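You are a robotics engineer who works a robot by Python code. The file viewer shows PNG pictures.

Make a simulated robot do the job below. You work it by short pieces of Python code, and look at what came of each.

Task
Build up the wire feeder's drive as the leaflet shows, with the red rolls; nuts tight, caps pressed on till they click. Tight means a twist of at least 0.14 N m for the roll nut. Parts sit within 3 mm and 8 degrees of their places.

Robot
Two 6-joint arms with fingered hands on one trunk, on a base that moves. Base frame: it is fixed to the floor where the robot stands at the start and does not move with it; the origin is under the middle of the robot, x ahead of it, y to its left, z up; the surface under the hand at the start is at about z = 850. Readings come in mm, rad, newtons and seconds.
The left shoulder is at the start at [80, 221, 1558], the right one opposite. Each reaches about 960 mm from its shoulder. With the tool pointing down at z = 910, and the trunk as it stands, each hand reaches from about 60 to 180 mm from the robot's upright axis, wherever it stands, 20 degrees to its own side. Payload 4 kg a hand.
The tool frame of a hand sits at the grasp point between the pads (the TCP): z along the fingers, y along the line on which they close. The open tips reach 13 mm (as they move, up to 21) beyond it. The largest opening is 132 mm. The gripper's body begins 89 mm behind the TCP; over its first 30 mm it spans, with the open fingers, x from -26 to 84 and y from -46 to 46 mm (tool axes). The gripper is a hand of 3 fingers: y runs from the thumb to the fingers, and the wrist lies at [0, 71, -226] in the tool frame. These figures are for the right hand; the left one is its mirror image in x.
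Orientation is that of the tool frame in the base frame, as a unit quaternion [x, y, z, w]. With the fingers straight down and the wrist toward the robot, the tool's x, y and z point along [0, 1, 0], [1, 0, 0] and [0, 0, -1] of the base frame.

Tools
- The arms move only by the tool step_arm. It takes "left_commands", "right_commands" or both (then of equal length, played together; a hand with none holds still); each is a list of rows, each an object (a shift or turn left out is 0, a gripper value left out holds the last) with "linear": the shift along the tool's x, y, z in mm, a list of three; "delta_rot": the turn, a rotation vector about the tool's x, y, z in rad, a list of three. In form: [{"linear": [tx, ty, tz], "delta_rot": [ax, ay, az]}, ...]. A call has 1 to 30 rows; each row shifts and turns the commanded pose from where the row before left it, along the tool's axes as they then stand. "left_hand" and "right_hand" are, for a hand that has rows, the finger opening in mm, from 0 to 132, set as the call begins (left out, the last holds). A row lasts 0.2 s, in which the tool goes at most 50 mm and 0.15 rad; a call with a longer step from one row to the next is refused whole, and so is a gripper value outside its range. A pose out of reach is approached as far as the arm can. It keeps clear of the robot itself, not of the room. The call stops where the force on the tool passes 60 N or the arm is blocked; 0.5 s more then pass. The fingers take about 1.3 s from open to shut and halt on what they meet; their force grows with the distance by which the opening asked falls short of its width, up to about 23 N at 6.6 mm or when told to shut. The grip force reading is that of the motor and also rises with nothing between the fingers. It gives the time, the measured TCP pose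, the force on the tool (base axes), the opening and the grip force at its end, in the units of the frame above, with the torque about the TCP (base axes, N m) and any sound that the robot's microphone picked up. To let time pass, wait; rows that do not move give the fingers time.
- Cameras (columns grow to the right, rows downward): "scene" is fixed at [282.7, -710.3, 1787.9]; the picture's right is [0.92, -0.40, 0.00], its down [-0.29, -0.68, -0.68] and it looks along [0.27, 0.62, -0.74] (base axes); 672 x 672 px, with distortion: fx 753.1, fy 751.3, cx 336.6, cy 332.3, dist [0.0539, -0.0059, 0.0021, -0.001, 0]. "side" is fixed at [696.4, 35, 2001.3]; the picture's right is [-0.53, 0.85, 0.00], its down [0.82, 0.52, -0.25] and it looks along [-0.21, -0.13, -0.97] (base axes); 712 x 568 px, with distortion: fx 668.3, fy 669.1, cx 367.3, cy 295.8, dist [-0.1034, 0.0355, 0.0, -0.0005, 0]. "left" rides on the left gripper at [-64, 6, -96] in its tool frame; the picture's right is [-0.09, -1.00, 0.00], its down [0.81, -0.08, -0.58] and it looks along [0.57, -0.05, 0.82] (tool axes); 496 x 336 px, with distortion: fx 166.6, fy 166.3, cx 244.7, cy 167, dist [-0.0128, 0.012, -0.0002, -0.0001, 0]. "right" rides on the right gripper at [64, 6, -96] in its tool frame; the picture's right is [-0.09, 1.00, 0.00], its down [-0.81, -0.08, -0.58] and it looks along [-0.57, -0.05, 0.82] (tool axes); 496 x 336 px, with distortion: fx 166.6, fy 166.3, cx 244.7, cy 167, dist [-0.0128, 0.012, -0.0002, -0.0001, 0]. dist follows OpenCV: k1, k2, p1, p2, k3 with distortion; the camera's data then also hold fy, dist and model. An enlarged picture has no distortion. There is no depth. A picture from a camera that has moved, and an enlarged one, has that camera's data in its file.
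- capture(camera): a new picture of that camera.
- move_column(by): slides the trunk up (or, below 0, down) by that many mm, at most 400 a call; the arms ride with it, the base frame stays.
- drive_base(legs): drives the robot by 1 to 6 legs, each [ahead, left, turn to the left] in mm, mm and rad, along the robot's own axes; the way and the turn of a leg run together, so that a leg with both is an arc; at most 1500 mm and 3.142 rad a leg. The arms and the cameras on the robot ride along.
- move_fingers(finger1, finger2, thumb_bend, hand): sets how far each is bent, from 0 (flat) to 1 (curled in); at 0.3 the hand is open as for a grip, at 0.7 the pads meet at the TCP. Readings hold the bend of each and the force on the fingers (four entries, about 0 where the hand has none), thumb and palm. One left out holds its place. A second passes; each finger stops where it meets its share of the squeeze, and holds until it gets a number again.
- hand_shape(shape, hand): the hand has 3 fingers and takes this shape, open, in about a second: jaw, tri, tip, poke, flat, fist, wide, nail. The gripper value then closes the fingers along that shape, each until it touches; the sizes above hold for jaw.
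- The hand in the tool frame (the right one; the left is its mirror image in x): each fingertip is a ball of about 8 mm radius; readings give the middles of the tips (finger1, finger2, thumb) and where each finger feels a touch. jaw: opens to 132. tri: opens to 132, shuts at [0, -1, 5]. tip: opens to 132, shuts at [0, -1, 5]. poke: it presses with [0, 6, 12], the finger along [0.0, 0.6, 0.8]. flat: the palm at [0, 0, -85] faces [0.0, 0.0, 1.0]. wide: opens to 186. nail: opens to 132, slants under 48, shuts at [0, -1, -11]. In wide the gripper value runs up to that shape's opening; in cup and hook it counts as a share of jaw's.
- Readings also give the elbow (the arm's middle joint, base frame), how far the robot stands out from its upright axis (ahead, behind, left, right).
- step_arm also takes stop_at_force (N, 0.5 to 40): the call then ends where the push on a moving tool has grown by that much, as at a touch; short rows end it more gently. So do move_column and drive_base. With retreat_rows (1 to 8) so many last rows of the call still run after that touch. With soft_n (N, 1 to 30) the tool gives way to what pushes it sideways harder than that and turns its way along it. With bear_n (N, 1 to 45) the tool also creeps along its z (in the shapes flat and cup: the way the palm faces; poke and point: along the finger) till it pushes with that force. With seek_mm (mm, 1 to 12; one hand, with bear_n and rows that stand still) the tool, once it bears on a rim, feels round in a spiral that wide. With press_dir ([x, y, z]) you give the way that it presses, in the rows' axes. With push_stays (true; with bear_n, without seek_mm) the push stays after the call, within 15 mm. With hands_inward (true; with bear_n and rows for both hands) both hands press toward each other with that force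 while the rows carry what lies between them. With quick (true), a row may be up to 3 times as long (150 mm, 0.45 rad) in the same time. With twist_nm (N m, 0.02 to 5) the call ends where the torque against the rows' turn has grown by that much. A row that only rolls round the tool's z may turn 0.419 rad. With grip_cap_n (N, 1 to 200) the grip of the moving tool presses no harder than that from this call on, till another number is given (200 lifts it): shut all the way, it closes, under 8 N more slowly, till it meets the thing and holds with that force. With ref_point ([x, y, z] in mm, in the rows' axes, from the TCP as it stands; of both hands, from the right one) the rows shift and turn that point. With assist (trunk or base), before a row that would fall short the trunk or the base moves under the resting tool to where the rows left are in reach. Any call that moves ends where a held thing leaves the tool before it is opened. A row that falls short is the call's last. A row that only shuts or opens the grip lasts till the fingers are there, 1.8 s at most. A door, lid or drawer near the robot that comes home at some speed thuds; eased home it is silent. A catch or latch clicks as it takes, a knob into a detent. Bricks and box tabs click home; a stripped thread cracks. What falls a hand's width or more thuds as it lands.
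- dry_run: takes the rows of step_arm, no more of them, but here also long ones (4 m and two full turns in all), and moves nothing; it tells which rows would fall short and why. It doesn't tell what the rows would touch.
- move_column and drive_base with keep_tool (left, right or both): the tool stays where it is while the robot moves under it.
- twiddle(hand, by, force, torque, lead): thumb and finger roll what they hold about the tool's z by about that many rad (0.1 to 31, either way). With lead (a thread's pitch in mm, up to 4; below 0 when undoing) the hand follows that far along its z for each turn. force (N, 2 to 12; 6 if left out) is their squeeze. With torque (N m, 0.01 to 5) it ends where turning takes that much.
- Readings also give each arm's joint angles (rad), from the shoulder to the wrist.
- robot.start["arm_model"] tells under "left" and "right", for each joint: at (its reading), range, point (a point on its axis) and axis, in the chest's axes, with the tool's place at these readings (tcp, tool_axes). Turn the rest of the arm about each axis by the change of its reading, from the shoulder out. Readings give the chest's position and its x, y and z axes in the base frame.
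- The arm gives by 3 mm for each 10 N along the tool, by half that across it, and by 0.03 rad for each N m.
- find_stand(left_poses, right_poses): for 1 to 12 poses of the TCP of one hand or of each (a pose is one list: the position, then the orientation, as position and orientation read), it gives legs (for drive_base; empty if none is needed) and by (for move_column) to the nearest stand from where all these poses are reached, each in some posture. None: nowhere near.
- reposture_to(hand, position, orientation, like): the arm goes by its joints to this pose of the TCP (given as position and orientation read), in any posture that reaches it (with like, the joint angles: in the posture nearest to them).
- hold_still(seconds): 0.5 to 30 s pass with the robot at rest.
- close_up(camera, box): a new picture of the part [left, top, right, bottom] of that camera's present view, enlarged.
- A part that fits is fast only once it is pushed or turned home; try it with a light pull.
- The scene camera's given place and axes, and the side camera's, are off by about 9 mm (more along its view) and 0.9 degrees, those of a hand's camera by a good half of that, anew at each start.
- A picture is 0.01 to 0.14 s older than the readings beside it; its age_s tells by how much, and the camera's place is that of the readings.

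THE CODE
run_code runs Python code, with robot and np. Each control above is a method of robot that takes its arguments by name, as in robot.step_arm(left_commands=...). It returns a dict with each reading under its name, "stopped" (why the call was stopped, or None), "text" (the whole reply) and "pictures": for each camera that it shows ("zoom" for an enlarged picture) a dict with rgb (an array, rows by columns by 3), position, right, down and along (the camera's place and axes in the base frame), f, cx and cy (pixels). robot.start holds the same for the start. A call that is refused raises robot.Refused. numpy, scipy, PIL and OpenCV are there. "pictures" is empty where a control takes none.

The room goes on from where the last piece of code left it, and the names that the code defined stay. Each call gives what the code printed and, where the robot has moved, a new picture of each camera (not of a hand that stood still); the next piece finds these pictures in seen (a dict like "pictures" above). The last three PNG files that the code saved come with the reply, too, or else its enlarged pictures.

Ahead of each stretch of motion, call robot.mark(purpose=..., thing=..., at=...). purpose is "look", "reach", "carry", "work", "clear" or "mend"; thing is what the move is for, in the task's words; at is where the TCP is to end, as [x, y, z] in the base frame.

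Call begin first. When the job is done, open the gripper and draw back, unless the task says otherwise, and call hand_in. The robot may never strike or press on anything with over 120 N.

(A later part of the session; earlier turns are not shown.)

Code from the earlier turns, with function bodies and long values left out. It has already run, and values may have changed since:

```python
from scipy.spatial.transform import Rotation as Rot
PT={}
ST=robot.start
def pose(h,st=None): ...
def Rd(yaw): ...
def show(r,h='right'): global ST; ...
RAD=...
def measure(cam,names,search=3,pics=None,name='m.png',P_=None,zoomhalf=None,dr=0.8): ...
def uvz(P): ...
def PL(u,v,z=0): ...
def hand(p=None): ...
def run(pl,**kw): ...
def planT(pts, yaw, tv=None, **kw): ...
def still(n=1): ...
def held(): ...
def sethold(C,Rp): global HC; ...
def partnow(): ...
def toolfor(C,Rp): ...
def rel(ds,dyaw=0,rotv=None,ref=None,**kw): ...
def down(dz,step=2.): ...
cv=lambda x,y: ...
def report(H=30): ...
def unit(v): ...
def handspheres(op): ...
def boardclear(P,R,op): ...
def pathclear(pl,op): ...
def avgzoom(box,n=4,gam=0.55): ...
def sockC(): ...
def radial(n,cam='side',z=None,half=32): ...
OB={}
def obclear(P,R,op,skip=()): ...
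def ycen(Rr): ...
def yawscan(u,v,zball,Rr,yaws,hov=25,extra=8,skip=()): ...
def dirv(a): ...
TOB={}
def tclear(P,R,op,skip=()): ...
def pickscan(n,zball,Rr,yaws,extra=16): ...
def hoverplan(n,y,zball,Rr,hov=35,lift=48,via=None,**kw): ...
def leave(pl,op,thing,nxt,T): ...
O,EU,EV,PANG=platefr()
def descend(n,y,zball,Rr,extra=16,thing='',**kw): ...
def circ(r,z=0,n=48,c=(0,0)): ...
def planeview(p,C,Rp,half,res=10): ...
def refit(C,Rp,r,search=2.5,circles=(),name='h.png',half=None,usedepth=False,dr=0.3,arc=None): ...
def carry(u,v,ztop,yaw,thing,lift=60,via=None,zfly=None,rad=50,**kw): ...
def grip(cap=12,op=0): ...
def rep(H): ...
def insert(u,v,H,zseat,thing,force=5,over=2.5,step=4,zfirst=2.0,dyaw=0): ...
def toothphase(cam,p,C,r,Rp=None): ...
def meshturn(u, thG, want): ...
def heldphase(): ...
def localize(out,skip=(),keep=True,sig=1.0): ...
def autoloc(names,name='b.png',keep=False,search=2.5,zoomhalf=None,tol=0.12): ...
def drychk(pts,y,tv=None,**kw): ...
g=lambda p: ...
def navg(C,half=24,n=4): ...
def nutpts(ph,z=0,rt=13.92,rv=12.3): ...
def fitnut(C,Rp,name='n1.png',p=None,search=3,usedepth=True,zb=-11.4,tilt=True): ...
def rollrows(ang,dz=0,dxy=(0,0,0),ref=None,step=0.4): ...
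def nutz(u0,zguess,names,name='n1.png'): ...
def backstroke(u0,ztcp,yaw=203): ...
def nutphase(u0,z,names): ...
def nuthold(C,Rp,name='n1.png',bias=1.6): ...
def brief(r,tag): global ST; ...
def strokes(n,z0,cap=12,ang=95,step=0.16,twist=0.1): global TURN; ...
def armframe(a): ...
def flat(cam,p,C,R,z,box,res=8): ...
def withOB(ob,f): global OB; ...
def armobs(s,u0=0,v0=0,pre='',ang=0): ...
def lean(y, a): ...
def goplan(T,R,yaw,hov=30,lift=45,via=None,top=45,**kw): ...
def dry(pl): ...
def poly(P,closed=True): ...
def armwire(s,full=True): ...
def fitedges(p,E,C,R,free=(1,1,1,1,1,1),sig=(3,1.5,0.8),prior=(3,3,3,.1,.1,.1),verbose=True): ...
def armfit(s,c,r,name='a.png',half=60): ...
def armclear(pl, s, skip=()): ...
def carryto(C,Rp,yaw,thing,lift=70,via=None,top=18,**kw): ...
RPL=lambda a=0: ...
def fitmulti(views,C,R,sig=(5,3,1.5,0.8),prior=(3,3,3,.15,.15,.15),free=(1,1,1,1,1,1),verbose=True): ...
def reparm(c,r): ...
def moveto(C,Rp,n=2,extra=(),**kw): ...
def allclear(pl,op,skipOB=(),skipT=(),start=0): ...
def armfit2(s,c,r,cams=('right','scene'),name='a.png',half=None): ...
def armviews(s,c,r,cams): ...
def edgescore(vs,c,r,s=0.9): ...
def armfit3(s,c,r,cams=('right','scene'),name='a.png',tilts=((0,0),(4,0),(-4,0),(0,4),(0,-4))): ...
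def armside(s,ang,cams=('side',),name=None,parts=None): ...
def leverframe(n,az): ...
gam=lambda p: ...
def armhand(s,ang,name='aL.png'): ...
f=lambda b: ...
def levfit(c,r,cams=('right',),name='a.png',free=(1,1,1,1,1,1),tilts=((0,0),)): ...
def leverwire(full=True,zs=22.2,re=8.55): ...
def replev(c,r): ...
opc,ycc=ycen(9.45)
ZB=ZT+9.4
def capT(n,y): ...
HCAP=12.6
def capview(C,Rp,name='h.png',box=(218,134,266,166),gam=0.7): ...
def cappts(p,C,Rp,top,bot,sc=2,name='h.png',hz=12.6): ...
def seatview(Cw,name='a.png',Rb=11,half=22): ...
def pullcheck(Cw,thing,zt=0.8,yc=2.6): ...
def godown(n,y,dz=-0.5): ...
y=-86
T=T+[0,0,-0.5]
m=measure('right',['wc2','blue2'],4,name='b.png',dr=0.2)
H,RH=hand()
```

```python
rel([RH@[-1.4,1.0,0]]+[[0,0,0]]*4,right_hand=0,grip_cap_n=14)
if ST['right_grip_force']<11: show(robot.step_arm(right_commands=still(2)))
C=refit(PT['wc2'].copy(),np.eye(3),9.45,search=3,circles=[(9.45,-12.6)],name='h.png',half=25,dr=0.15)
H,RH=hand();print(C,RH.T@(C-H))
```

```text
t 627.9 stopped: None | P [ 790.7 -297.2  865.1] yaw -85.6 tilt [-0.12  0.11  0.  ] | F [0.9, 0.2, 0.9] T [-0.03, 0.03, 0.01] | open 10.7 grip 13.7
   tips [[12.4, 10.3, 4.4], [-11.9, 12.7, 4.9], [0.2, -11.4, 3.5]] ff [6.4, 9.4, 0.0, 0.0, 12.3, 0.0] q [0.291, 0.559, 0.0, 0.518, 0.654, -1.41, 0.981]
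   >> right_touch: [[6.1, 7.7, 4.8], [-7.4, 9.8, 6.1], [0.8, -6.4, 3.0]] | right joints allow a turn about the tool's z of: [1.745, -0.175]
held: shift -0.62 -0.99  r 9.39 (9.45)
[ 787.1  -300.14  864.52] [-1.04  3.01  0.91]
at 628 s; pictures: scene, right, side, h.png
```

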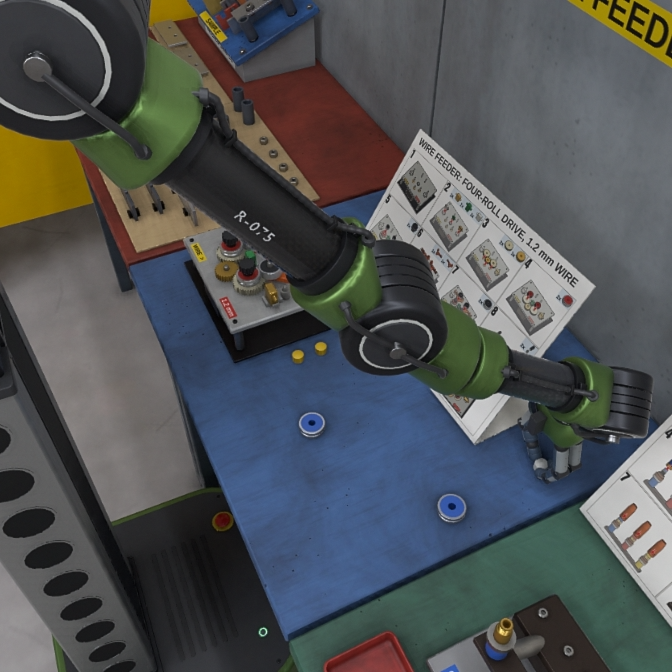

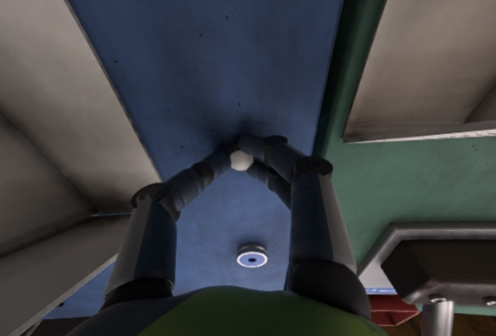

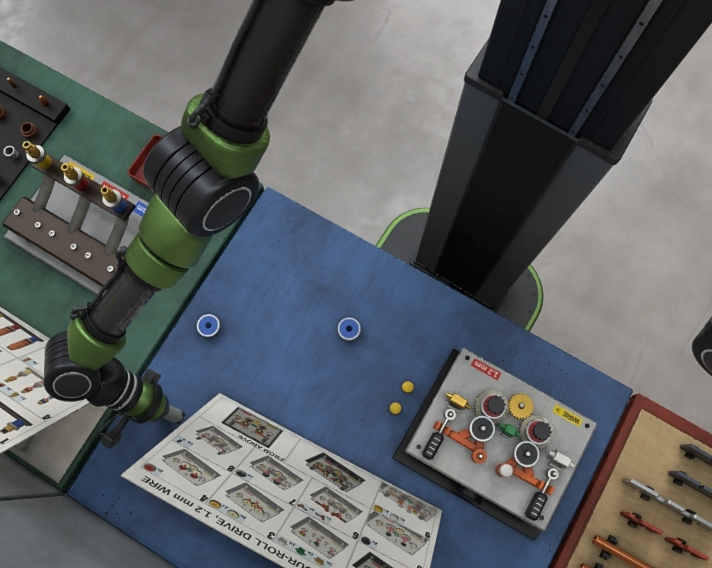

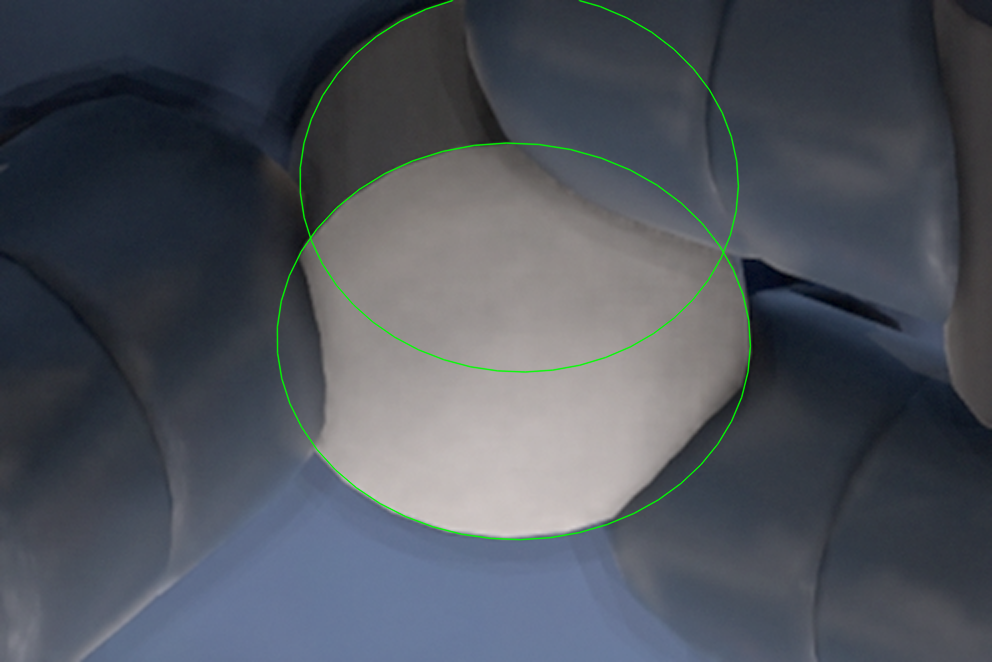

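```python
sethold(C,np.eye(3));TOB.pop('wc2')
pl=carry(21.94,58.24,30.8+5+HCAP,-48,'white cap',lift=42,via=[[725,-308,920],[635,-255,945],[585,40,992]],zfly=O[2]+72)
dry(pl);allclear(pl,12,start=1);print(pathclear(pl,12))
hc,hr=held();off=pose('right')[0]-hand()[0]
print([uvz(P-off+R@hc).round().tolist() for P,R in zip(pl['Ps'],pl['Rs'])])
```

```text
plan right: 18 rows, L 665, tilt max 0 deg, worst margin (np.float64(0.11), 5, 5), ik err 0.0, q end [-0.82  0.3   0.    1.26  0.7  -1.51  1.63]
18 every row is in reach
clear: plate (9.4, 'pvR') 18 table (16.8, 'leaflet0') 1 [99, 99, 99, 99, 99, 99, 99, 99, 99]
(18.7, 31.2)
[[515.0, 244.0, -58.0], [515.0, 244.0, -39.0], [518.0, 227.0, -14.0], [518.0, 186.0, -3.0], [503.0, 149.0, 6.0], [479.0, 116.0, 16.0], [445.0, 93.0, 25.0], [404.0, 85.0, 32.0], [363.0, 80.0, 39.0], [322.0, 74.0, 45.0], [280.0, 69.0, 52.0], [239.0, 63.0, 58.0], [197.0, 58.0, 65.0], [156.0, 56.0, 68.0], [113.0, 56.0, 70.0], [71.0, 57.0, 70.0], [37.0, 58.0, 69.0], [22.0, 58.0, 59.0], [22.0, 58.0, 48.0]]
at 628 s; pictures: scene, side
```

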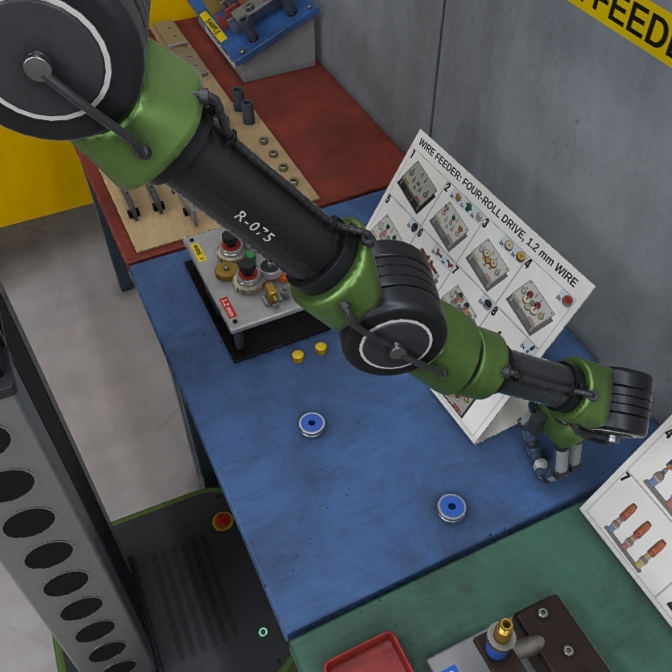

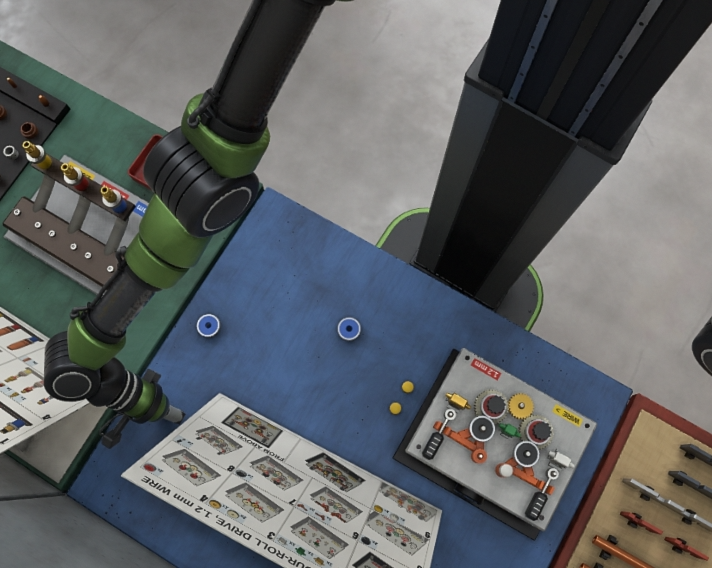

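```python
run(pl)
m=measure('right',['tpL','tpR','sBL','sBR','sFL','sFR','shP','wcL'],2.5,name='b.png',dr=0.12)
C,Rp=partnow();p=capview(C,Rp)
```

```text
t 632.0 stopped: None | P [585.  190.  972.9] yaw -48.2 tilt [-0.11 -0.04 -0.  ] | F [-0.4, 1.0, -0.7] T [0.0, 0.01, 0.0] | open 10.6 grip 13.5
   tips [[11.8, 10.1, 3.3], [-11.9, 12.7, 4.9], [0.2, -11.4, 3.5]] ff [7.7, 9.3, 0.0, 0.0, 12.1, 0.0] q [-0.826, 0.288, 0.0, 1.285, 0.693, -1.51, 1.646]
   >> right_touch: [[6.0, 7.8, 4.3], [-6.6, 10.3, 4.5], [-0.1, -6.3, 3.9]] | right joints allow a turn about the tool's z of: [1.222, -1.047]
at 632 s; pictures: scene, right, side, b.png, h.png
```

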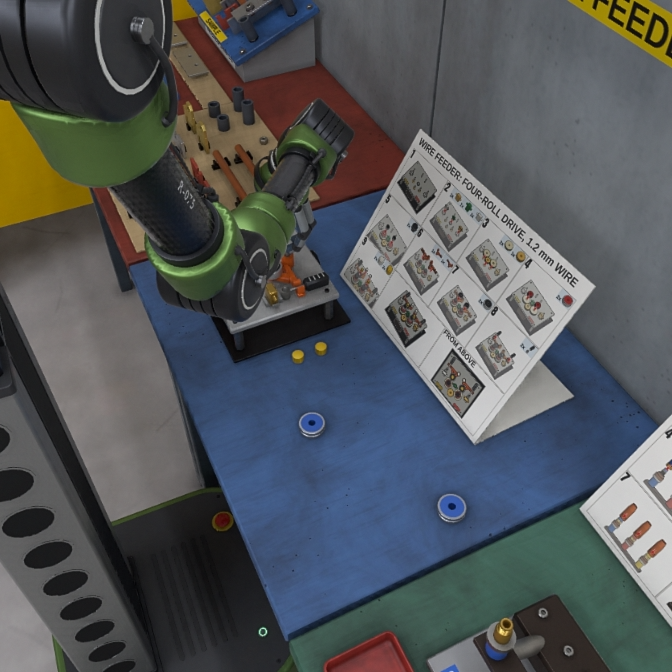

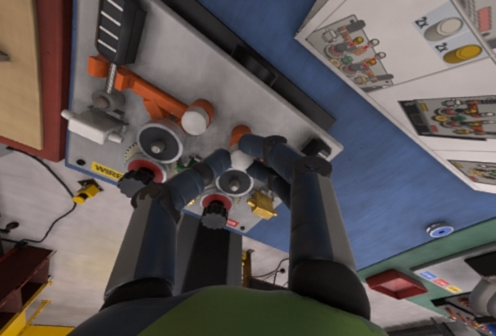

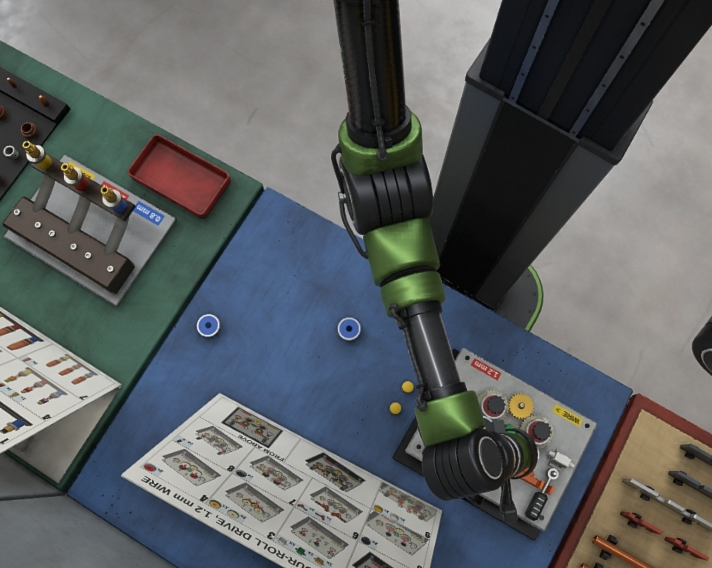

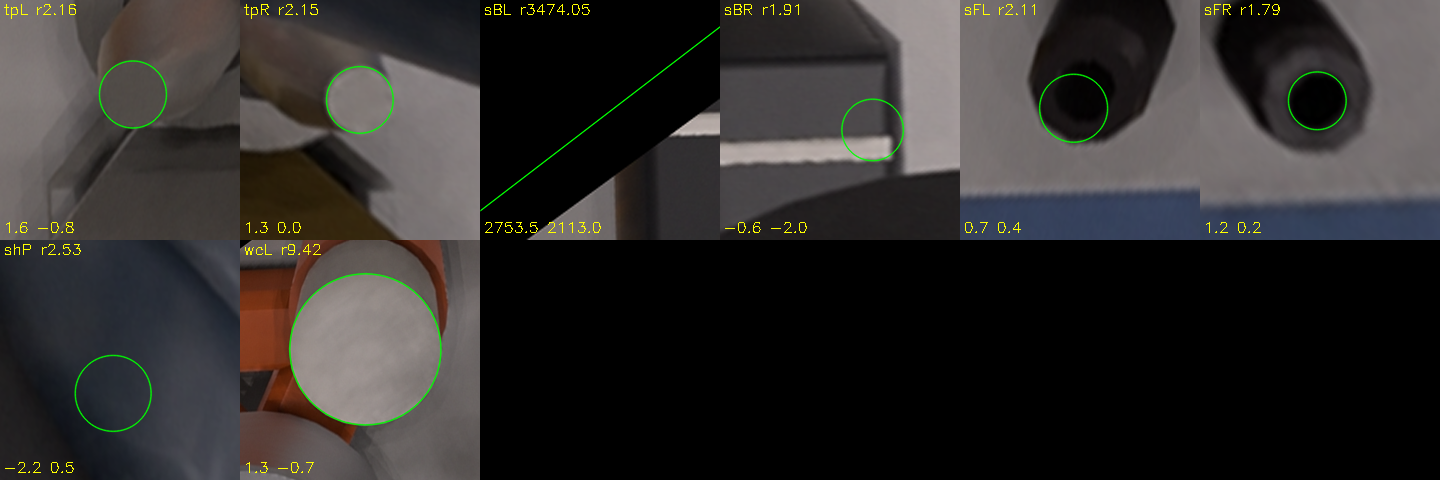

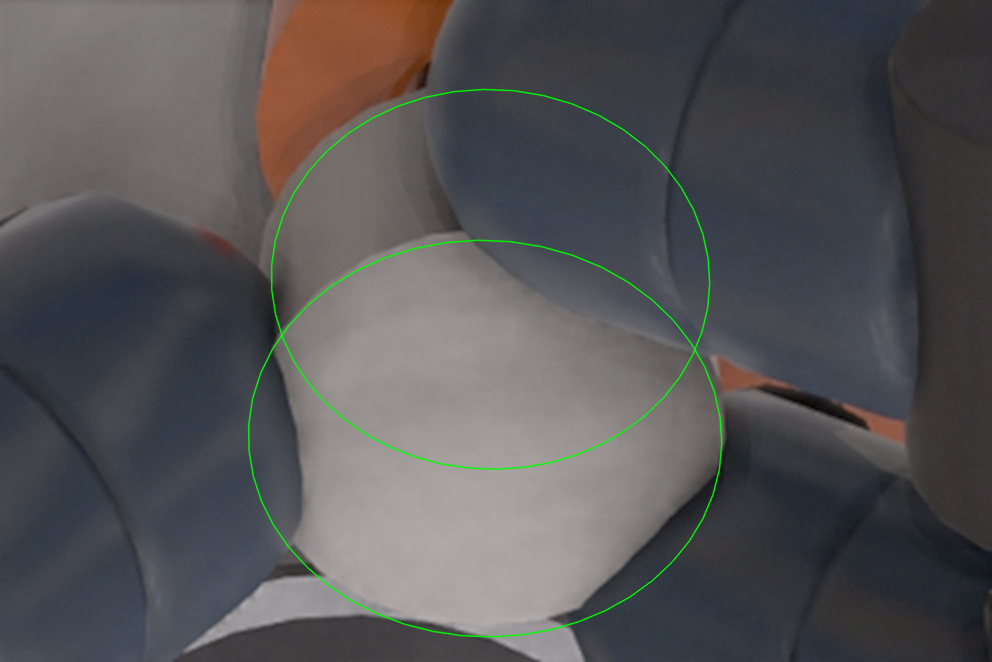

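```python
localize(m,skip=['sBL','sBR','sFL','shP'],keep=False)
C,Rp=partnow()
C2,R2=cappts(p,C,Rp,[(724,420),(320,572),(400,612),(500,626),(330,282),(420,238)],[(262,260),(290,172),(350,118),(400,97)])
sethold(C2,R2)
r_=insert(21.94,58.24,12.6,23.0,'white cap',force=3,over=1.2,step=3)
rep(12.6);C,Rp=partnow();p=capview(C,Rp,name='a.png')
```

```text
view [-1.11  0.65 -0.22 -0.06  0.69 -1.82] resid {'tpL': 0.3, 'tpR': 0.5, 'sFR': 0.9, 'wcL': 0.6}
cap fit [ 0.32  0.14 -0.26  1.9   1.33] res [-0.2 -0.4  1.   0.3  0.3 -0.2  0.2 -1.4  0.   1.7]
top [21.48 58.93 49.32] bottom [21.06 58.67 36.73]
t 634.1 stopped: stopped in row 6 (right hand): the force on the tool changed by as much as was asked; the commanded pose now lies on the row's line, as far along as the tool got | P [584.3 190.  958.1] yaw -48.2 tilt [-0.11 -0.04 -0.  ] | F [-2.0, -0.3, 0.3] T [0.05, 0.02, 0.0] | open 9.8 grip 13.7
   tips [[12.5, 10.8, 5.1], [-11.9, 12.7, 4.9], [0.2, -11.4, 3.5]] ff [7.3, 9.9, 0.0, 0.1, 13.1, 0.0] q [-0.824, 0.291, 0.0, 1.239, 0.696, -1.477, 1.616]
   >> right_touch: [[7.1, 8.3, 4.0], [-8.3, 9.7, 3.4], [-0.3, -5.4, 3.5]] | right joints allow a turn about the tool's z of: [1.222, -1.222] | stopped in row 6 (right hand): the force on the tool changed by as much as was asked; the commanded pose now lies on the row's line, as far along as the tool got
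top [21.61 59.61 35.01] bottom [21.16 59.37 22.42]
at 634 s; pictures: scene, right, side, h.png, a.png
```

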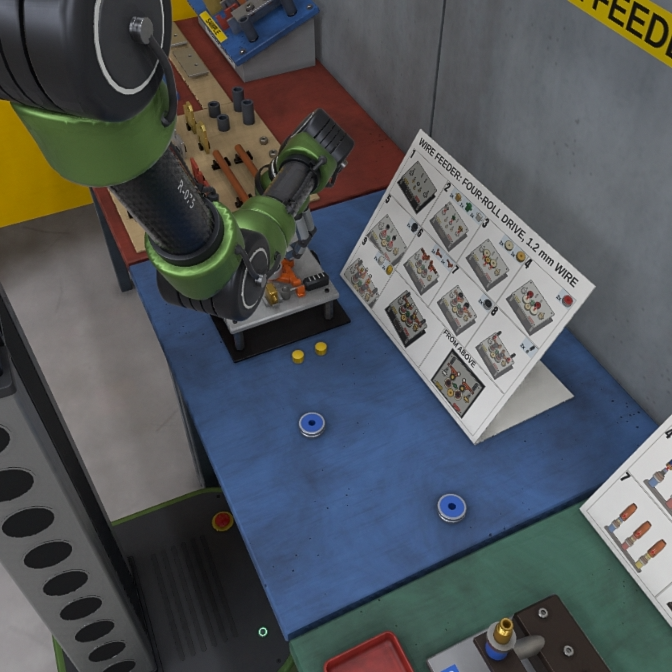

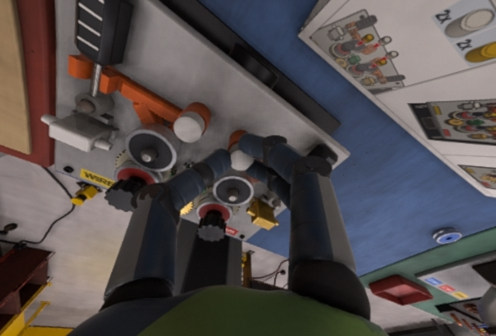

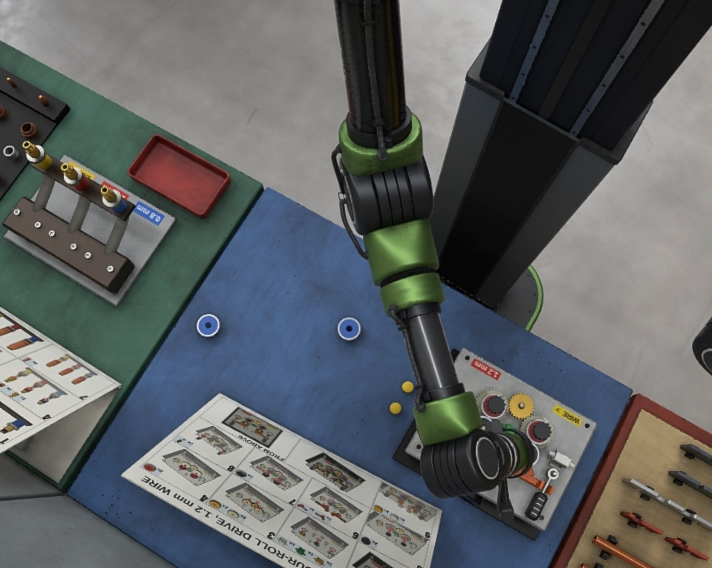

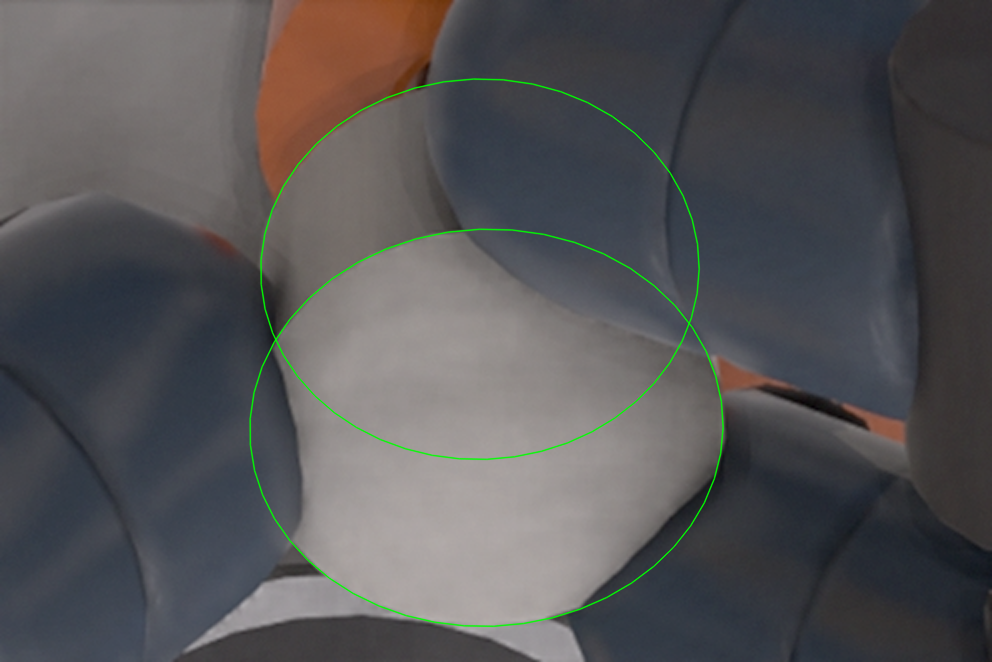

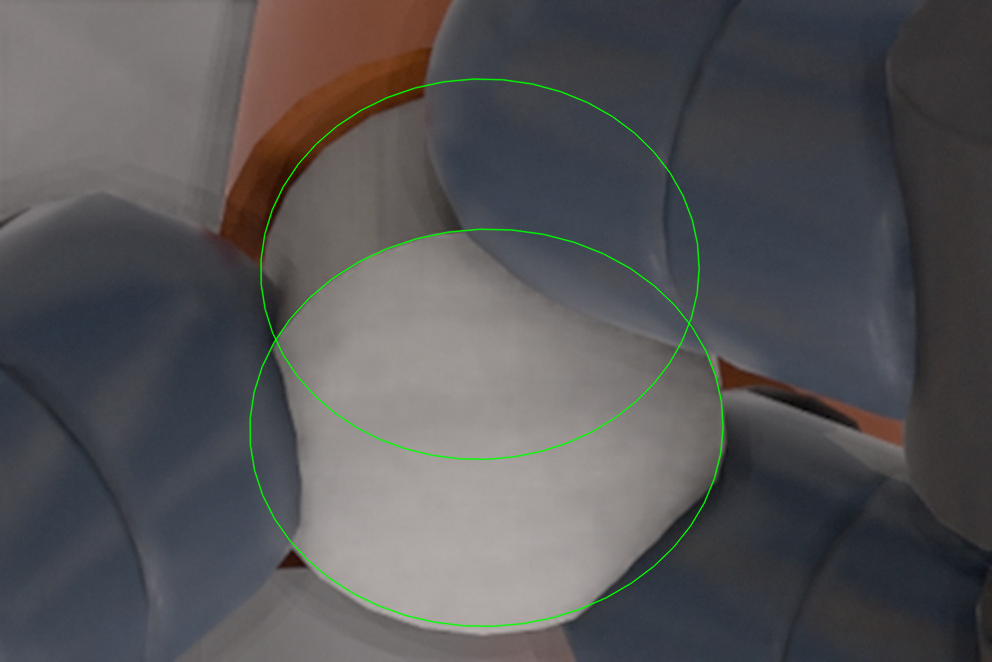

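```python
def topress(thing,rise=16.5,lat=(0,0),force=25,op=4):
    P,R=pose('right');l=R@[lat[0],lat[1],0]
    robot.mark(purpose='work',thing=thing,at=list(P+[0,0,9]))
    rel([[0,0,0],[0,0,rise/2],l+[0,0,rise/2]],right_hand=20,grip_cap_n=200)
    return rel([[0,0,0]]+down(22,2.5),right_hand=op,stop_at_force=force)
r_=topress('white cap',lat=(-0.5,0))
```

```text
t 635.8 stopped: None | P [585.5 189.2 973.5] yaw -48.2 tilt [ 0.04 -0.11  0.  ] | F [0.0, 0.0, 0.5] T [0.02, 0.02, 0.0] | open 21.4 grip 0.1
   tips [[12.5, 17.9, 4.7], [-12.2, 17.6, 5.7], [-0.2, -19.6, 3.9]] ff [0.0, 0.0, 0.1, 0.0, 0.1, 0.0] q [-0.822, 0.281, 0.0, 1.304, 0.693, -1.518, 1.648]
   >> right joints allow a turn about the tool's z of: [1.222, -1.047]
t 639.2 stopped: stopped in row 10 (right hand): the force on the tool changed by as much as was asked; the commanded pose now lies on the row's line, as far along as the tool got | P [584.8 189.5 962.4] yaw -48.2 tilt [-0.11 -0.04 -0.  ] | F [-1.9, -2.3, 5.8] T [-0.07, 0.06, 0.01] | open 5.9 grip 5.5
   tips [[11.4, 9.4, 5.1], [-12.2, 11.2, 5.1], [0.2, -10.9, 2.9]] ff [2.2, 6.0, 0.0, 0.1, 5.3, 0.0] q [-0.824, 0.29, 0.0, 1.26, 0.696, -1.492, 1.63]
   >> right_touch: [[6.7, 6.9, 10.9], [-7.7, 8.5, 10.5], [0.0, -6.8, 7.6]] | right joints allow a turn about the tool's z of: [1.222, -1.222] | heard: snap | stopped in row 10 (right hand): the force on the tool changed by as much as was asked; the commanded pose now lies on the row's line, as far along as the tool got
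at 639 s; pictures: scene, right, side
```

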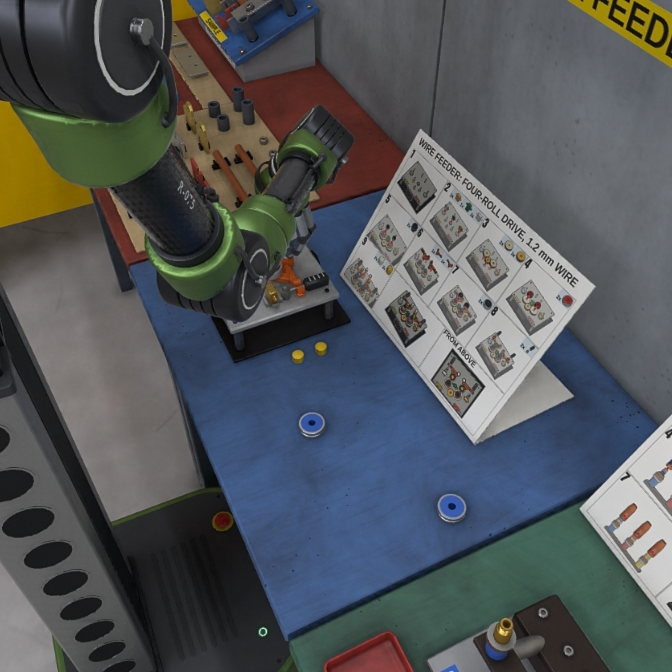

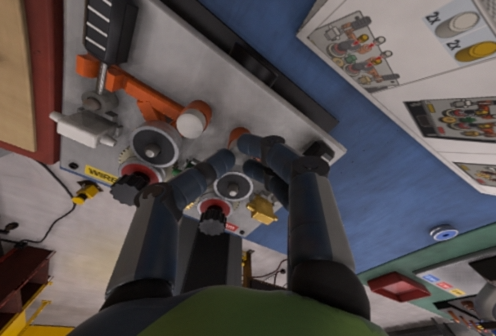

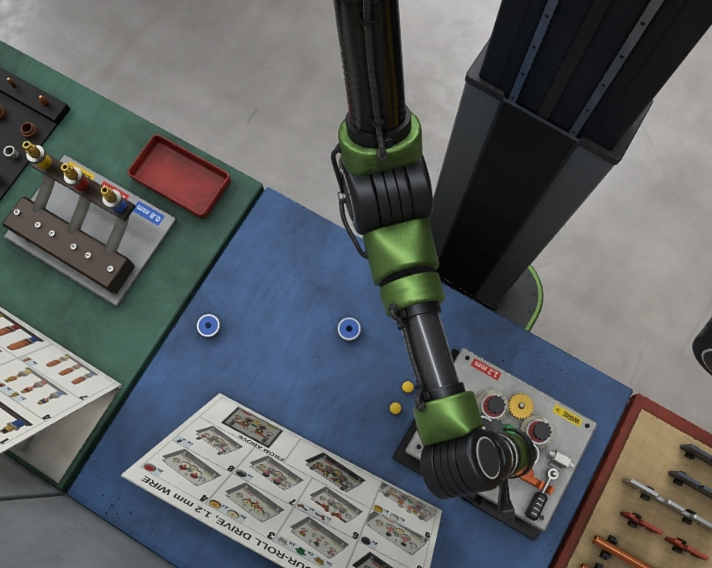

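```python
def pull2(thing,dz):
    robot.mark(purpose='work',thing=thing,at=list(pose('right')[0]-[0,0,dz]))
    rel([[0,0,0],[0,0,-dz]],right_hand=19)
    show(robot.step_arm(right_commands=still(1),right_hand=0,grip_cap_n=9))
    return rel(down(-5,1),stop_at_force=3)
CWR=PL(21.94,58.24,34.0)
r_=pull2('white cap',4.0)
p=capview(CWR,np.eye(3))
```

```text
t 641.5 stopped: None | P [585.5 188.6 959.4] yaw -48.2 tilt [-0.11 -0.04 -0.  ] | F [-0.4, 0.6, -0.3] T [0.0, 0.0, -0.01] | open 19.7 grip 0.1
   tips [[11.5, 18.1, 5.2], [-11.6, 18.4, 4.7], [0.4, -19.3, 4.2]] ff [0.1, 0.1, 0.0, 0.0, 0.0, 0.0] q [-0.824, 0.29, 0.0, 1.246, 0.696, -1.482, 1.618]
   >> right joints allow a turn about the tool's z of: [1.222, -1.222]
t 643.1 stopped: None | P [585.3 188.5 958.9] yaw -48.2 tilt [ 0.04 -0.11  0.  ] | F [-1.9, 1.9, 0.1] T [0.02, 0.05, -0.01] | open 10.1 grip 6.8
   tips [[11.3, 11.1, 5.4], [-11.8, 14.3, 4.6], [-0.5, -14.6, 4.3]] ff [1.9, 3.0, 0.0, 0.0, 7.5, 0.0] q [-0.822, 0.29, 0.0, 1.244, 0.696, -1.48, 1.616]
   >> right_touch: [[5.8, 8.0, 5.2], [-6.6, 8.4, 4.5], [-1.8, -6.8, 3.7]] | right joints allow a turn about the tool's z of: [1.222, -1.222]
t 644.5 stopped: stopped in row 4 (right hand): the force on the tool changed by as much as was asked; the commanded pose now lies on the row's line, as far along as the tool got | P [585.5 188.4 959. ] yaw -48.2 tilt [-0.11 -0.04 -0.  ] | F [-2.1, 1.8, 0.1] T [0.0, 0.03, -0.03] | open 9.5 grip 9.0
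   tips [[11.6, 12.0, 4.8], [-11.5, 14.2, 4.5], [-0.5, -14.6, 4.3]] ff [3.1, 4.4, 0.1, 0.0, 9.1, 0.0] q [-0.822, 0.29, 0.0, 1.243, 0.698, -1.48, 1.616]
   >> right_touch: [[5.5, 8.1, 5.3], [-7.5, 9.0, 5.1], [-1.0, -7.0, 3.6]] | right joints allow a turn about the tool's z of: [1.222, -1.222] | stopped in row 4 (right hand): the force on the tool changed by as much as was asked; the commanded pose now lies on the row's line, as far along as the tool got
at 644 s; pictures: scene, right, side, h.png
```

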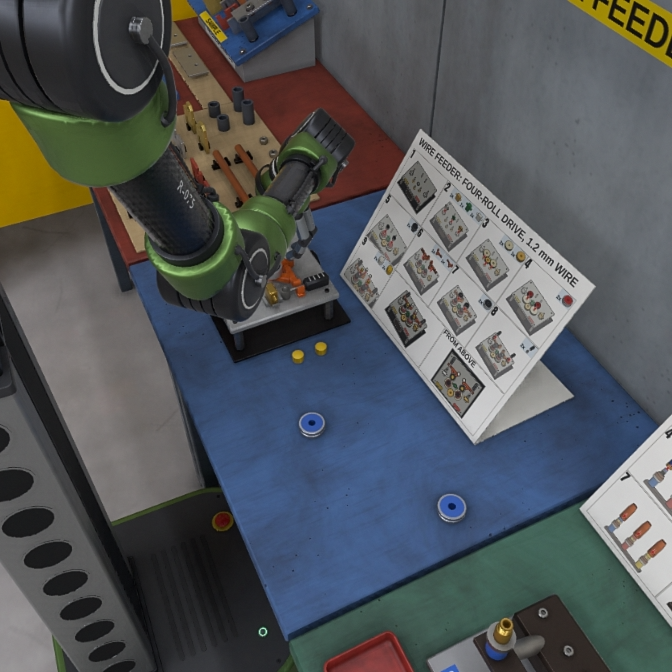

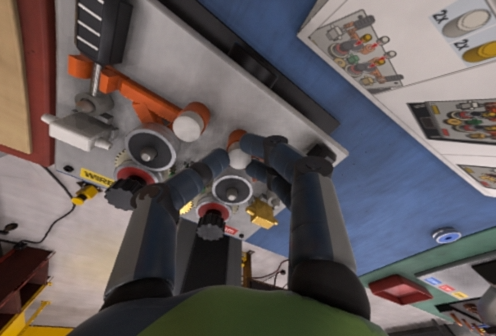

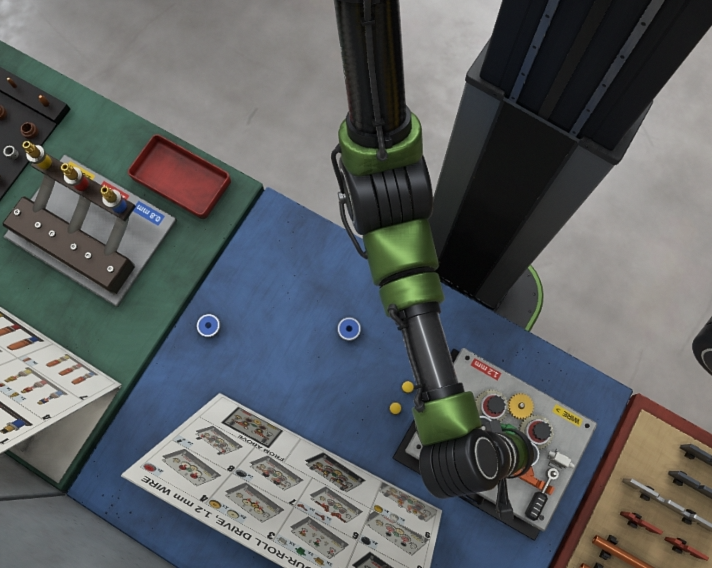

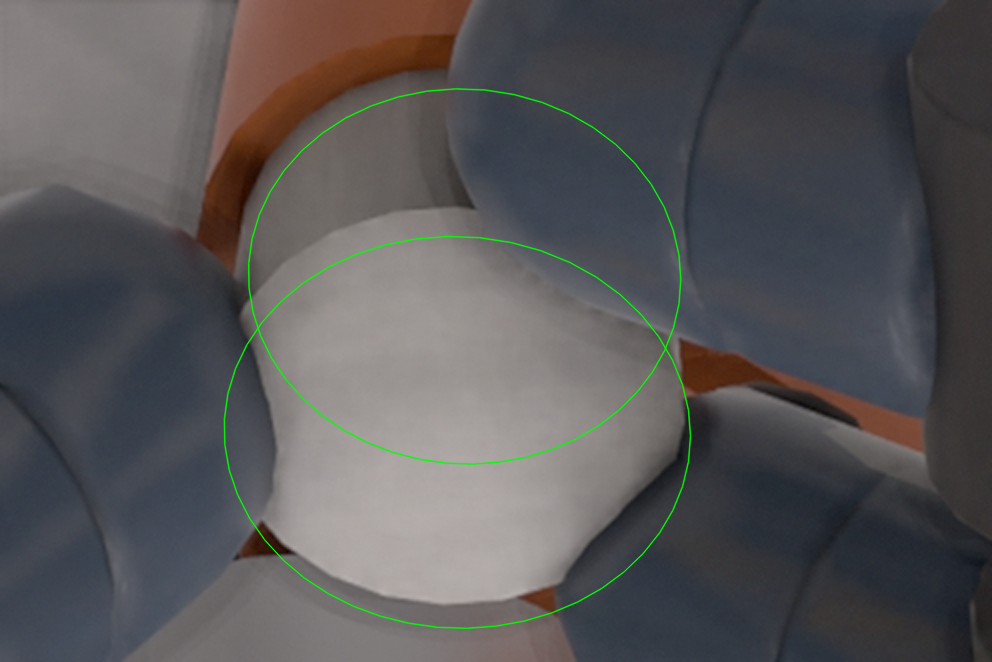

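```python
OB['wR']=('c',21.95,58.2,9.45,21.4,34.0);PT['wcR']=CWR.copy();RAD['wcR']=9.42
def obclear_body(P,R,op):
    S=handspheres(op)[36:];C=P+S[:,:3]@R.T-O;C=np.stack([C@EU,C@EV,C[:,2]],1);best=(99,'',0)
    for n,o in OB.items():
        if o[0]=='c':
            dr=np.maximum(np.hypot(C[:,0]-o[1],C[:,1]-o[2])-o[3],0);z0,z1=o[4:6]
        else:
            a=np.radians(o[7]);du,dv=C[:,0]-o[1],C[:,1]-o[2];x=du*np.cos(a)+dv*np.sin(a);y=-du*np.sin(a)+dv*np.cos(a)
            dr=np.hypot(np.maximum(abs(x)-o[3],0),np.maximum(abs(y)-o[4],0));z0,z1=o[5:7]
        dz=np.maximum(np.maximum(z0-C[:,2],C[:,2]-z1),0);d=(np.hypot(dr,dz)-S[:,3])
        if d.min()<best[0]: best=(round(float(d.min()),1),n,int(d.argmin()))
    return best
for n in ('yc2','yc1'):
  for y in (-40,-36,-33,-30,-25,-20,-15):
    T,R=capT(n,y);sk=(n,) if n=='yc2' else ('yc1','yc2')
    print(n,y,min(tclear(T+[0,0,h],R,24,sk) for h in range(0,80,5)),min(obclear(T+[0,0,h],R,24) for h in range(0,80,5)),obclear_body(T,R,24))
```

```text
yc2 -40 (2.2, 'plate') (11.8, 'nzR') (11.3, 'levR', 3)
yc2 -36 (5.0, 'plate') (13.7, 'nzR') (9.3, 'levR', 3)
yc2 -33 (6.7, 'yc1') (15.6, 'nzR') (8.0, 'levR', 3)
yc2 -30 (5.4, 'yc1') (17.6, 'nzR') (6.9, 'levR', 3)
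yc2 -25 (3.2, 'yc1') (21.5, 'nzR') (5.5, 'levR', 3)
yc2 -20 (1.2, 'yc1') (25.7, 'nzR') (4.6, 'levR', 3)
yc2 -15 (-0.5, 'yc1') (30.0, 'nzR') (4.1, 'levR', 3)
yc1 -40 (1.9, 'plate') (22.2, 'nzR') (11.1, 'levR', 3)
yc1 -36 (4.7, 'plate') (25.4, 'nzR') (9.3, 'levR', 3)
yc1 -33 (6.9, 'plate') (27.8, 'nzR') (8.5, 'levR', 3)
yc1 -30 (9.2, 'plate') (30.0, 'nzR') (7.8, 'R_f2', 3)
yc1 -25 (13.2, 'plate') (33.3, 'nzR') (6.8, 'R_f2', 3)
yc1 -20 (17.4, 'plate') (36.6, 'nzR') (6.5, 'R_f2', 3)
yc1 -15 (21.7, 'plate') (39.8, 'nzR') (5.1, 'tpR', 3)
at 644 s; pictures: none, as the robot has not moved
```

```python
def capTl(n,y,ln=3.0):
    R=Rot.from_rotvec([np.radians(ln),0,0]).as_matrix()@Rd(y);return np.r_[PT[n][:2],ZB]-R@[0,ycc+0.4,4.5],R
for y in (-38,-35,-33):
    T,R=capTl('yc2',y)
    print(y,min(tclear(T+[0,0,h],R,24,('yc2',)) for h in range(0,80,5)),min(obclear(T+[0,0,h],R,24) for h in range(0,80,5)),obclear_body(T,R,24))
y=-36;T,R=capTl('yc2',y)
pl=goplan(T,R,y,hov=28,lift=32,via=[np.r_[T[0],T[1]+25,992]],top=70,rad=40);dry(pl)
allclear(pl,24,skipOB=('wR','pvR','R_boss'))
off=pose('right')[0]-hand()[0]
print([(uvz(P-off).round().tolist(),tclear(P-off,Rr,24)[0],obclear(P-off,Rr,24)[0]) for P,Rr in zip(pl['Ps'],pl['Rs'])])
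```

```text
-38 (6.2, 'plate') (15.2, 'nzR') (15.9, 'levR', 3)
-35 (7.6, 'yc1') (16.9, 'nzR') (14.4, 'levR', 3)
-33 (6.7, 'yc1') (18.2, 'nzR') (13.5, 'levR', 3)
plan right: 8 rows, L 251, tilt max 0 deg, worst margin (np.float64(0.21), 5, 4), ik err 0.0, q end [-0.54  0.07  0.    1.32  0.68 -1.67  1.12]
8 every row is in reach
clear: plate (9.6, 'wL') 0 table (13.4, 'plate') 8 [9.6, 11.2, 13.9, 17.7, 24.4, 25.3, 25.8, 26.1, 31.4]
[([19.0, 58.0, 37.0], 23.3, 2.7), ([20.0, 58.0, 56.0], 42.4, 12.0), ([50.0, 56.0, 69.0], 55.2, 23.9), ([93.0, 53.0, 69.0], 55.7, 34.0), ([137.0, 50.0, 67.0], 54.4, 38.0), ([166.0, 49.0, 38.0], 37.5, 35.3), ([170.0, 49.0, 3.0], 22.2, 24.2), ([170.0, 49.0, -17.0], 16.0, 16.7), ([170.0, 49.0, -28.0], 13.4, 16.3)]
at 644 s; pictures: scene, side
```

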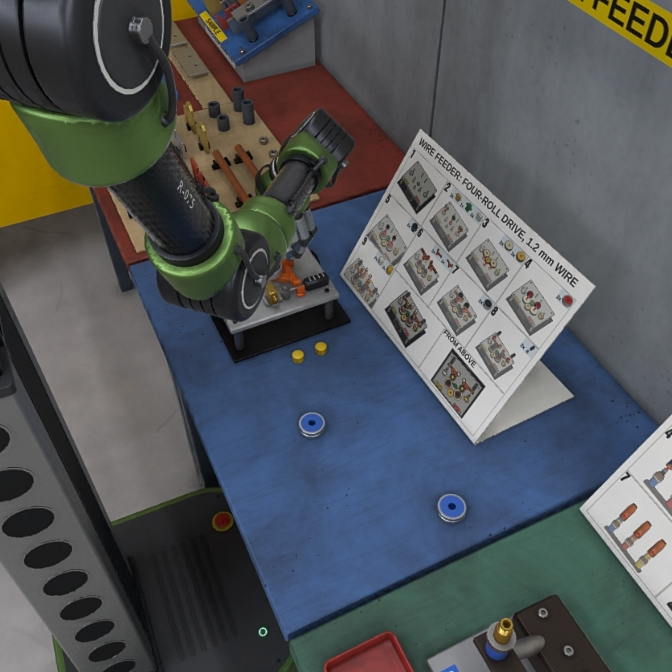

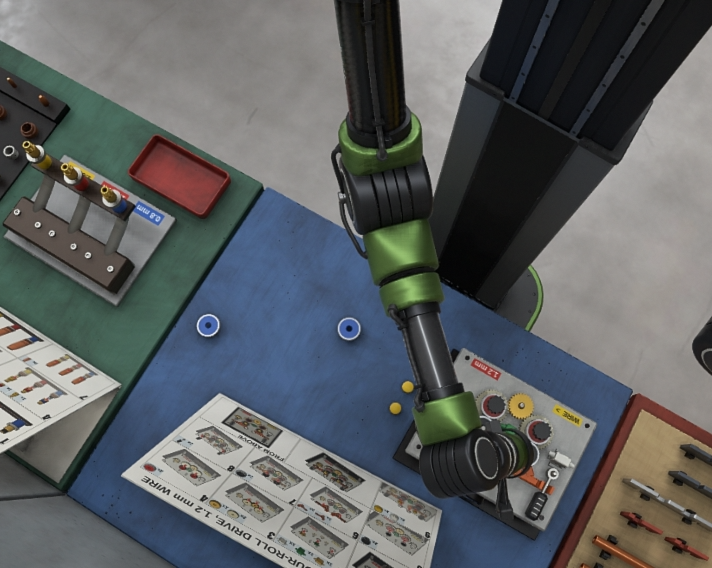

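```python
PT['rpL']=PL(-39.7,19.5,35.9);PT['rpR']=PL(39.2,19.6,35.9);RAD['rpL']=RAD['rpR']=2.45
m=measure('right',['tpL','tpR','sFL','sFR','wcL','rpL','rpR'],2.5,name='b.png',dr=0.15)
```

```text
at 644 s; pictures: b.png
```

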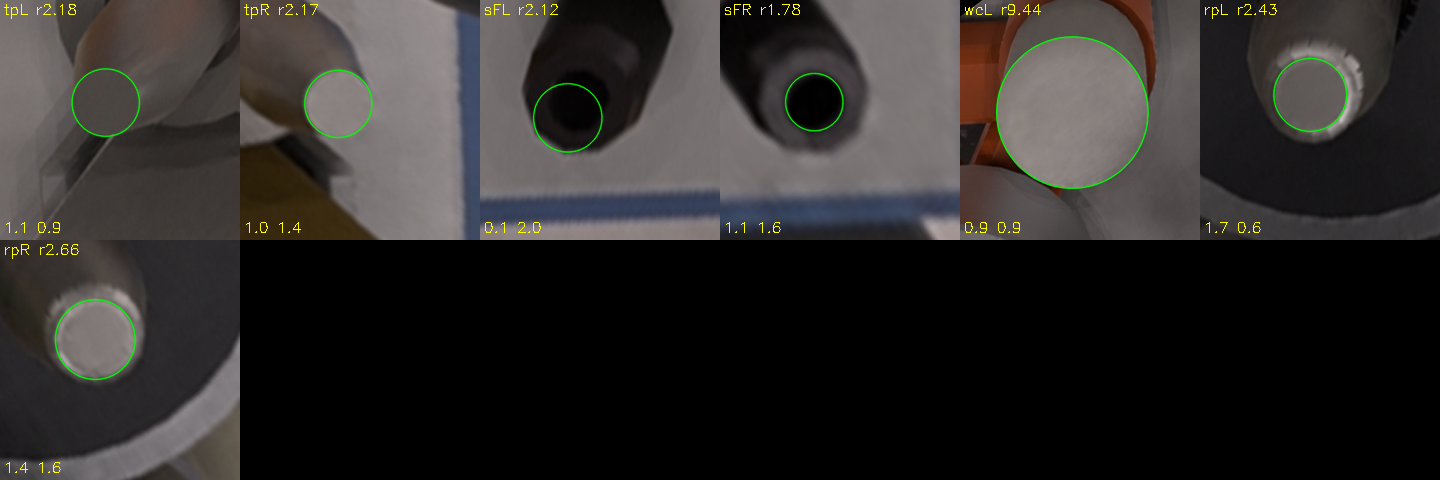

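```python
localize(m,skip=['sFL','rpL','rpR'],keep=False)
m2=measure('right',['rpL','rpR'],1.5,name=None,dr=0.1)
for n in m2: print(n,uvz(m2[n][3]),m2[n][4]);PT[n]=m2[n][3]
y=-36;T,R=capTl('yc2',y)
pl=goplan(T,R,y,hov=28,lift=32,via=[np.r_[T[0],T[1]+25,992]],top=70,rad=40);dry(pl)
leave(pl,24,'white cap','yellow cap',T)
m=measure('right',['yc2','yc1','blue1','sBR','tpR'],3,name='b.png',dr=0.15)
```

```text
view [ 0.2   1.05  0.43 -0.76  1.13 -0.75] resid {'tpL': 0.4, 'tpR': 0.4, 'sFR': 0.4, 'wcL': 0.4}
rpL [-39.34  20.08  35.9 ] 2.439111823632955
rpR [38.79 19.91 35.9 ] 2.6793361868695955
plan right: 8 rows, L 250, tilt max 0 deg, worst margin (np.float64(0.21), 5, 4), ik err 0.0, q end [-0.54  0.07  0.    1.32  0.68 -1.67  1.12]
8 every row is in reach
t 645.7 stopped: None | P [586.8 186.8 957.9] yaw -48.2 tilt [ 0.04 -0.11  0.  ] | F [-0.4, 0.5, -0.4] T [0.04, 0.0, -0.01] | open 25.5 grip 0.0
   tips [[11.5, 18.9, 4.6], [-10.9, 20.3, 5.1], [-0.2, -21.1, 3.8]] ff [0.1, 0.1, 0.1, 0.0, 0.0, 0.1] q [-0.82, 0.288, 0.0, 1.246, 0.696, -1.484, 1.614]
   >> right joints allow a turn about the tool's z of: [1.222, -1.222]
t 647.8 stopped: None | P [582.9  37.  894.7] yaw -36.1 tilt [ 3.03 -0.13  0.  ] | F [-0.7, 0.7, 0.0] T [0.01, -0.01, -0.02] | open 25.5 grip 0.0
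   tips [[11.5, 18.9, 4.6], [-10.9, 20.3, 5.1], [-0.2, -21.1, 3.8]] ff [0.0, 0.1, 0.1, 0.1, 0.1, 0.0] q [-0.539, 0.066, 0.0, 1.337, 0.681, -1.67, 1.127]
   >> right joints allow a turn about the tool's z of: [1.745, -0.873]
at 648 s; pictures: scene, right, side, b.png
```

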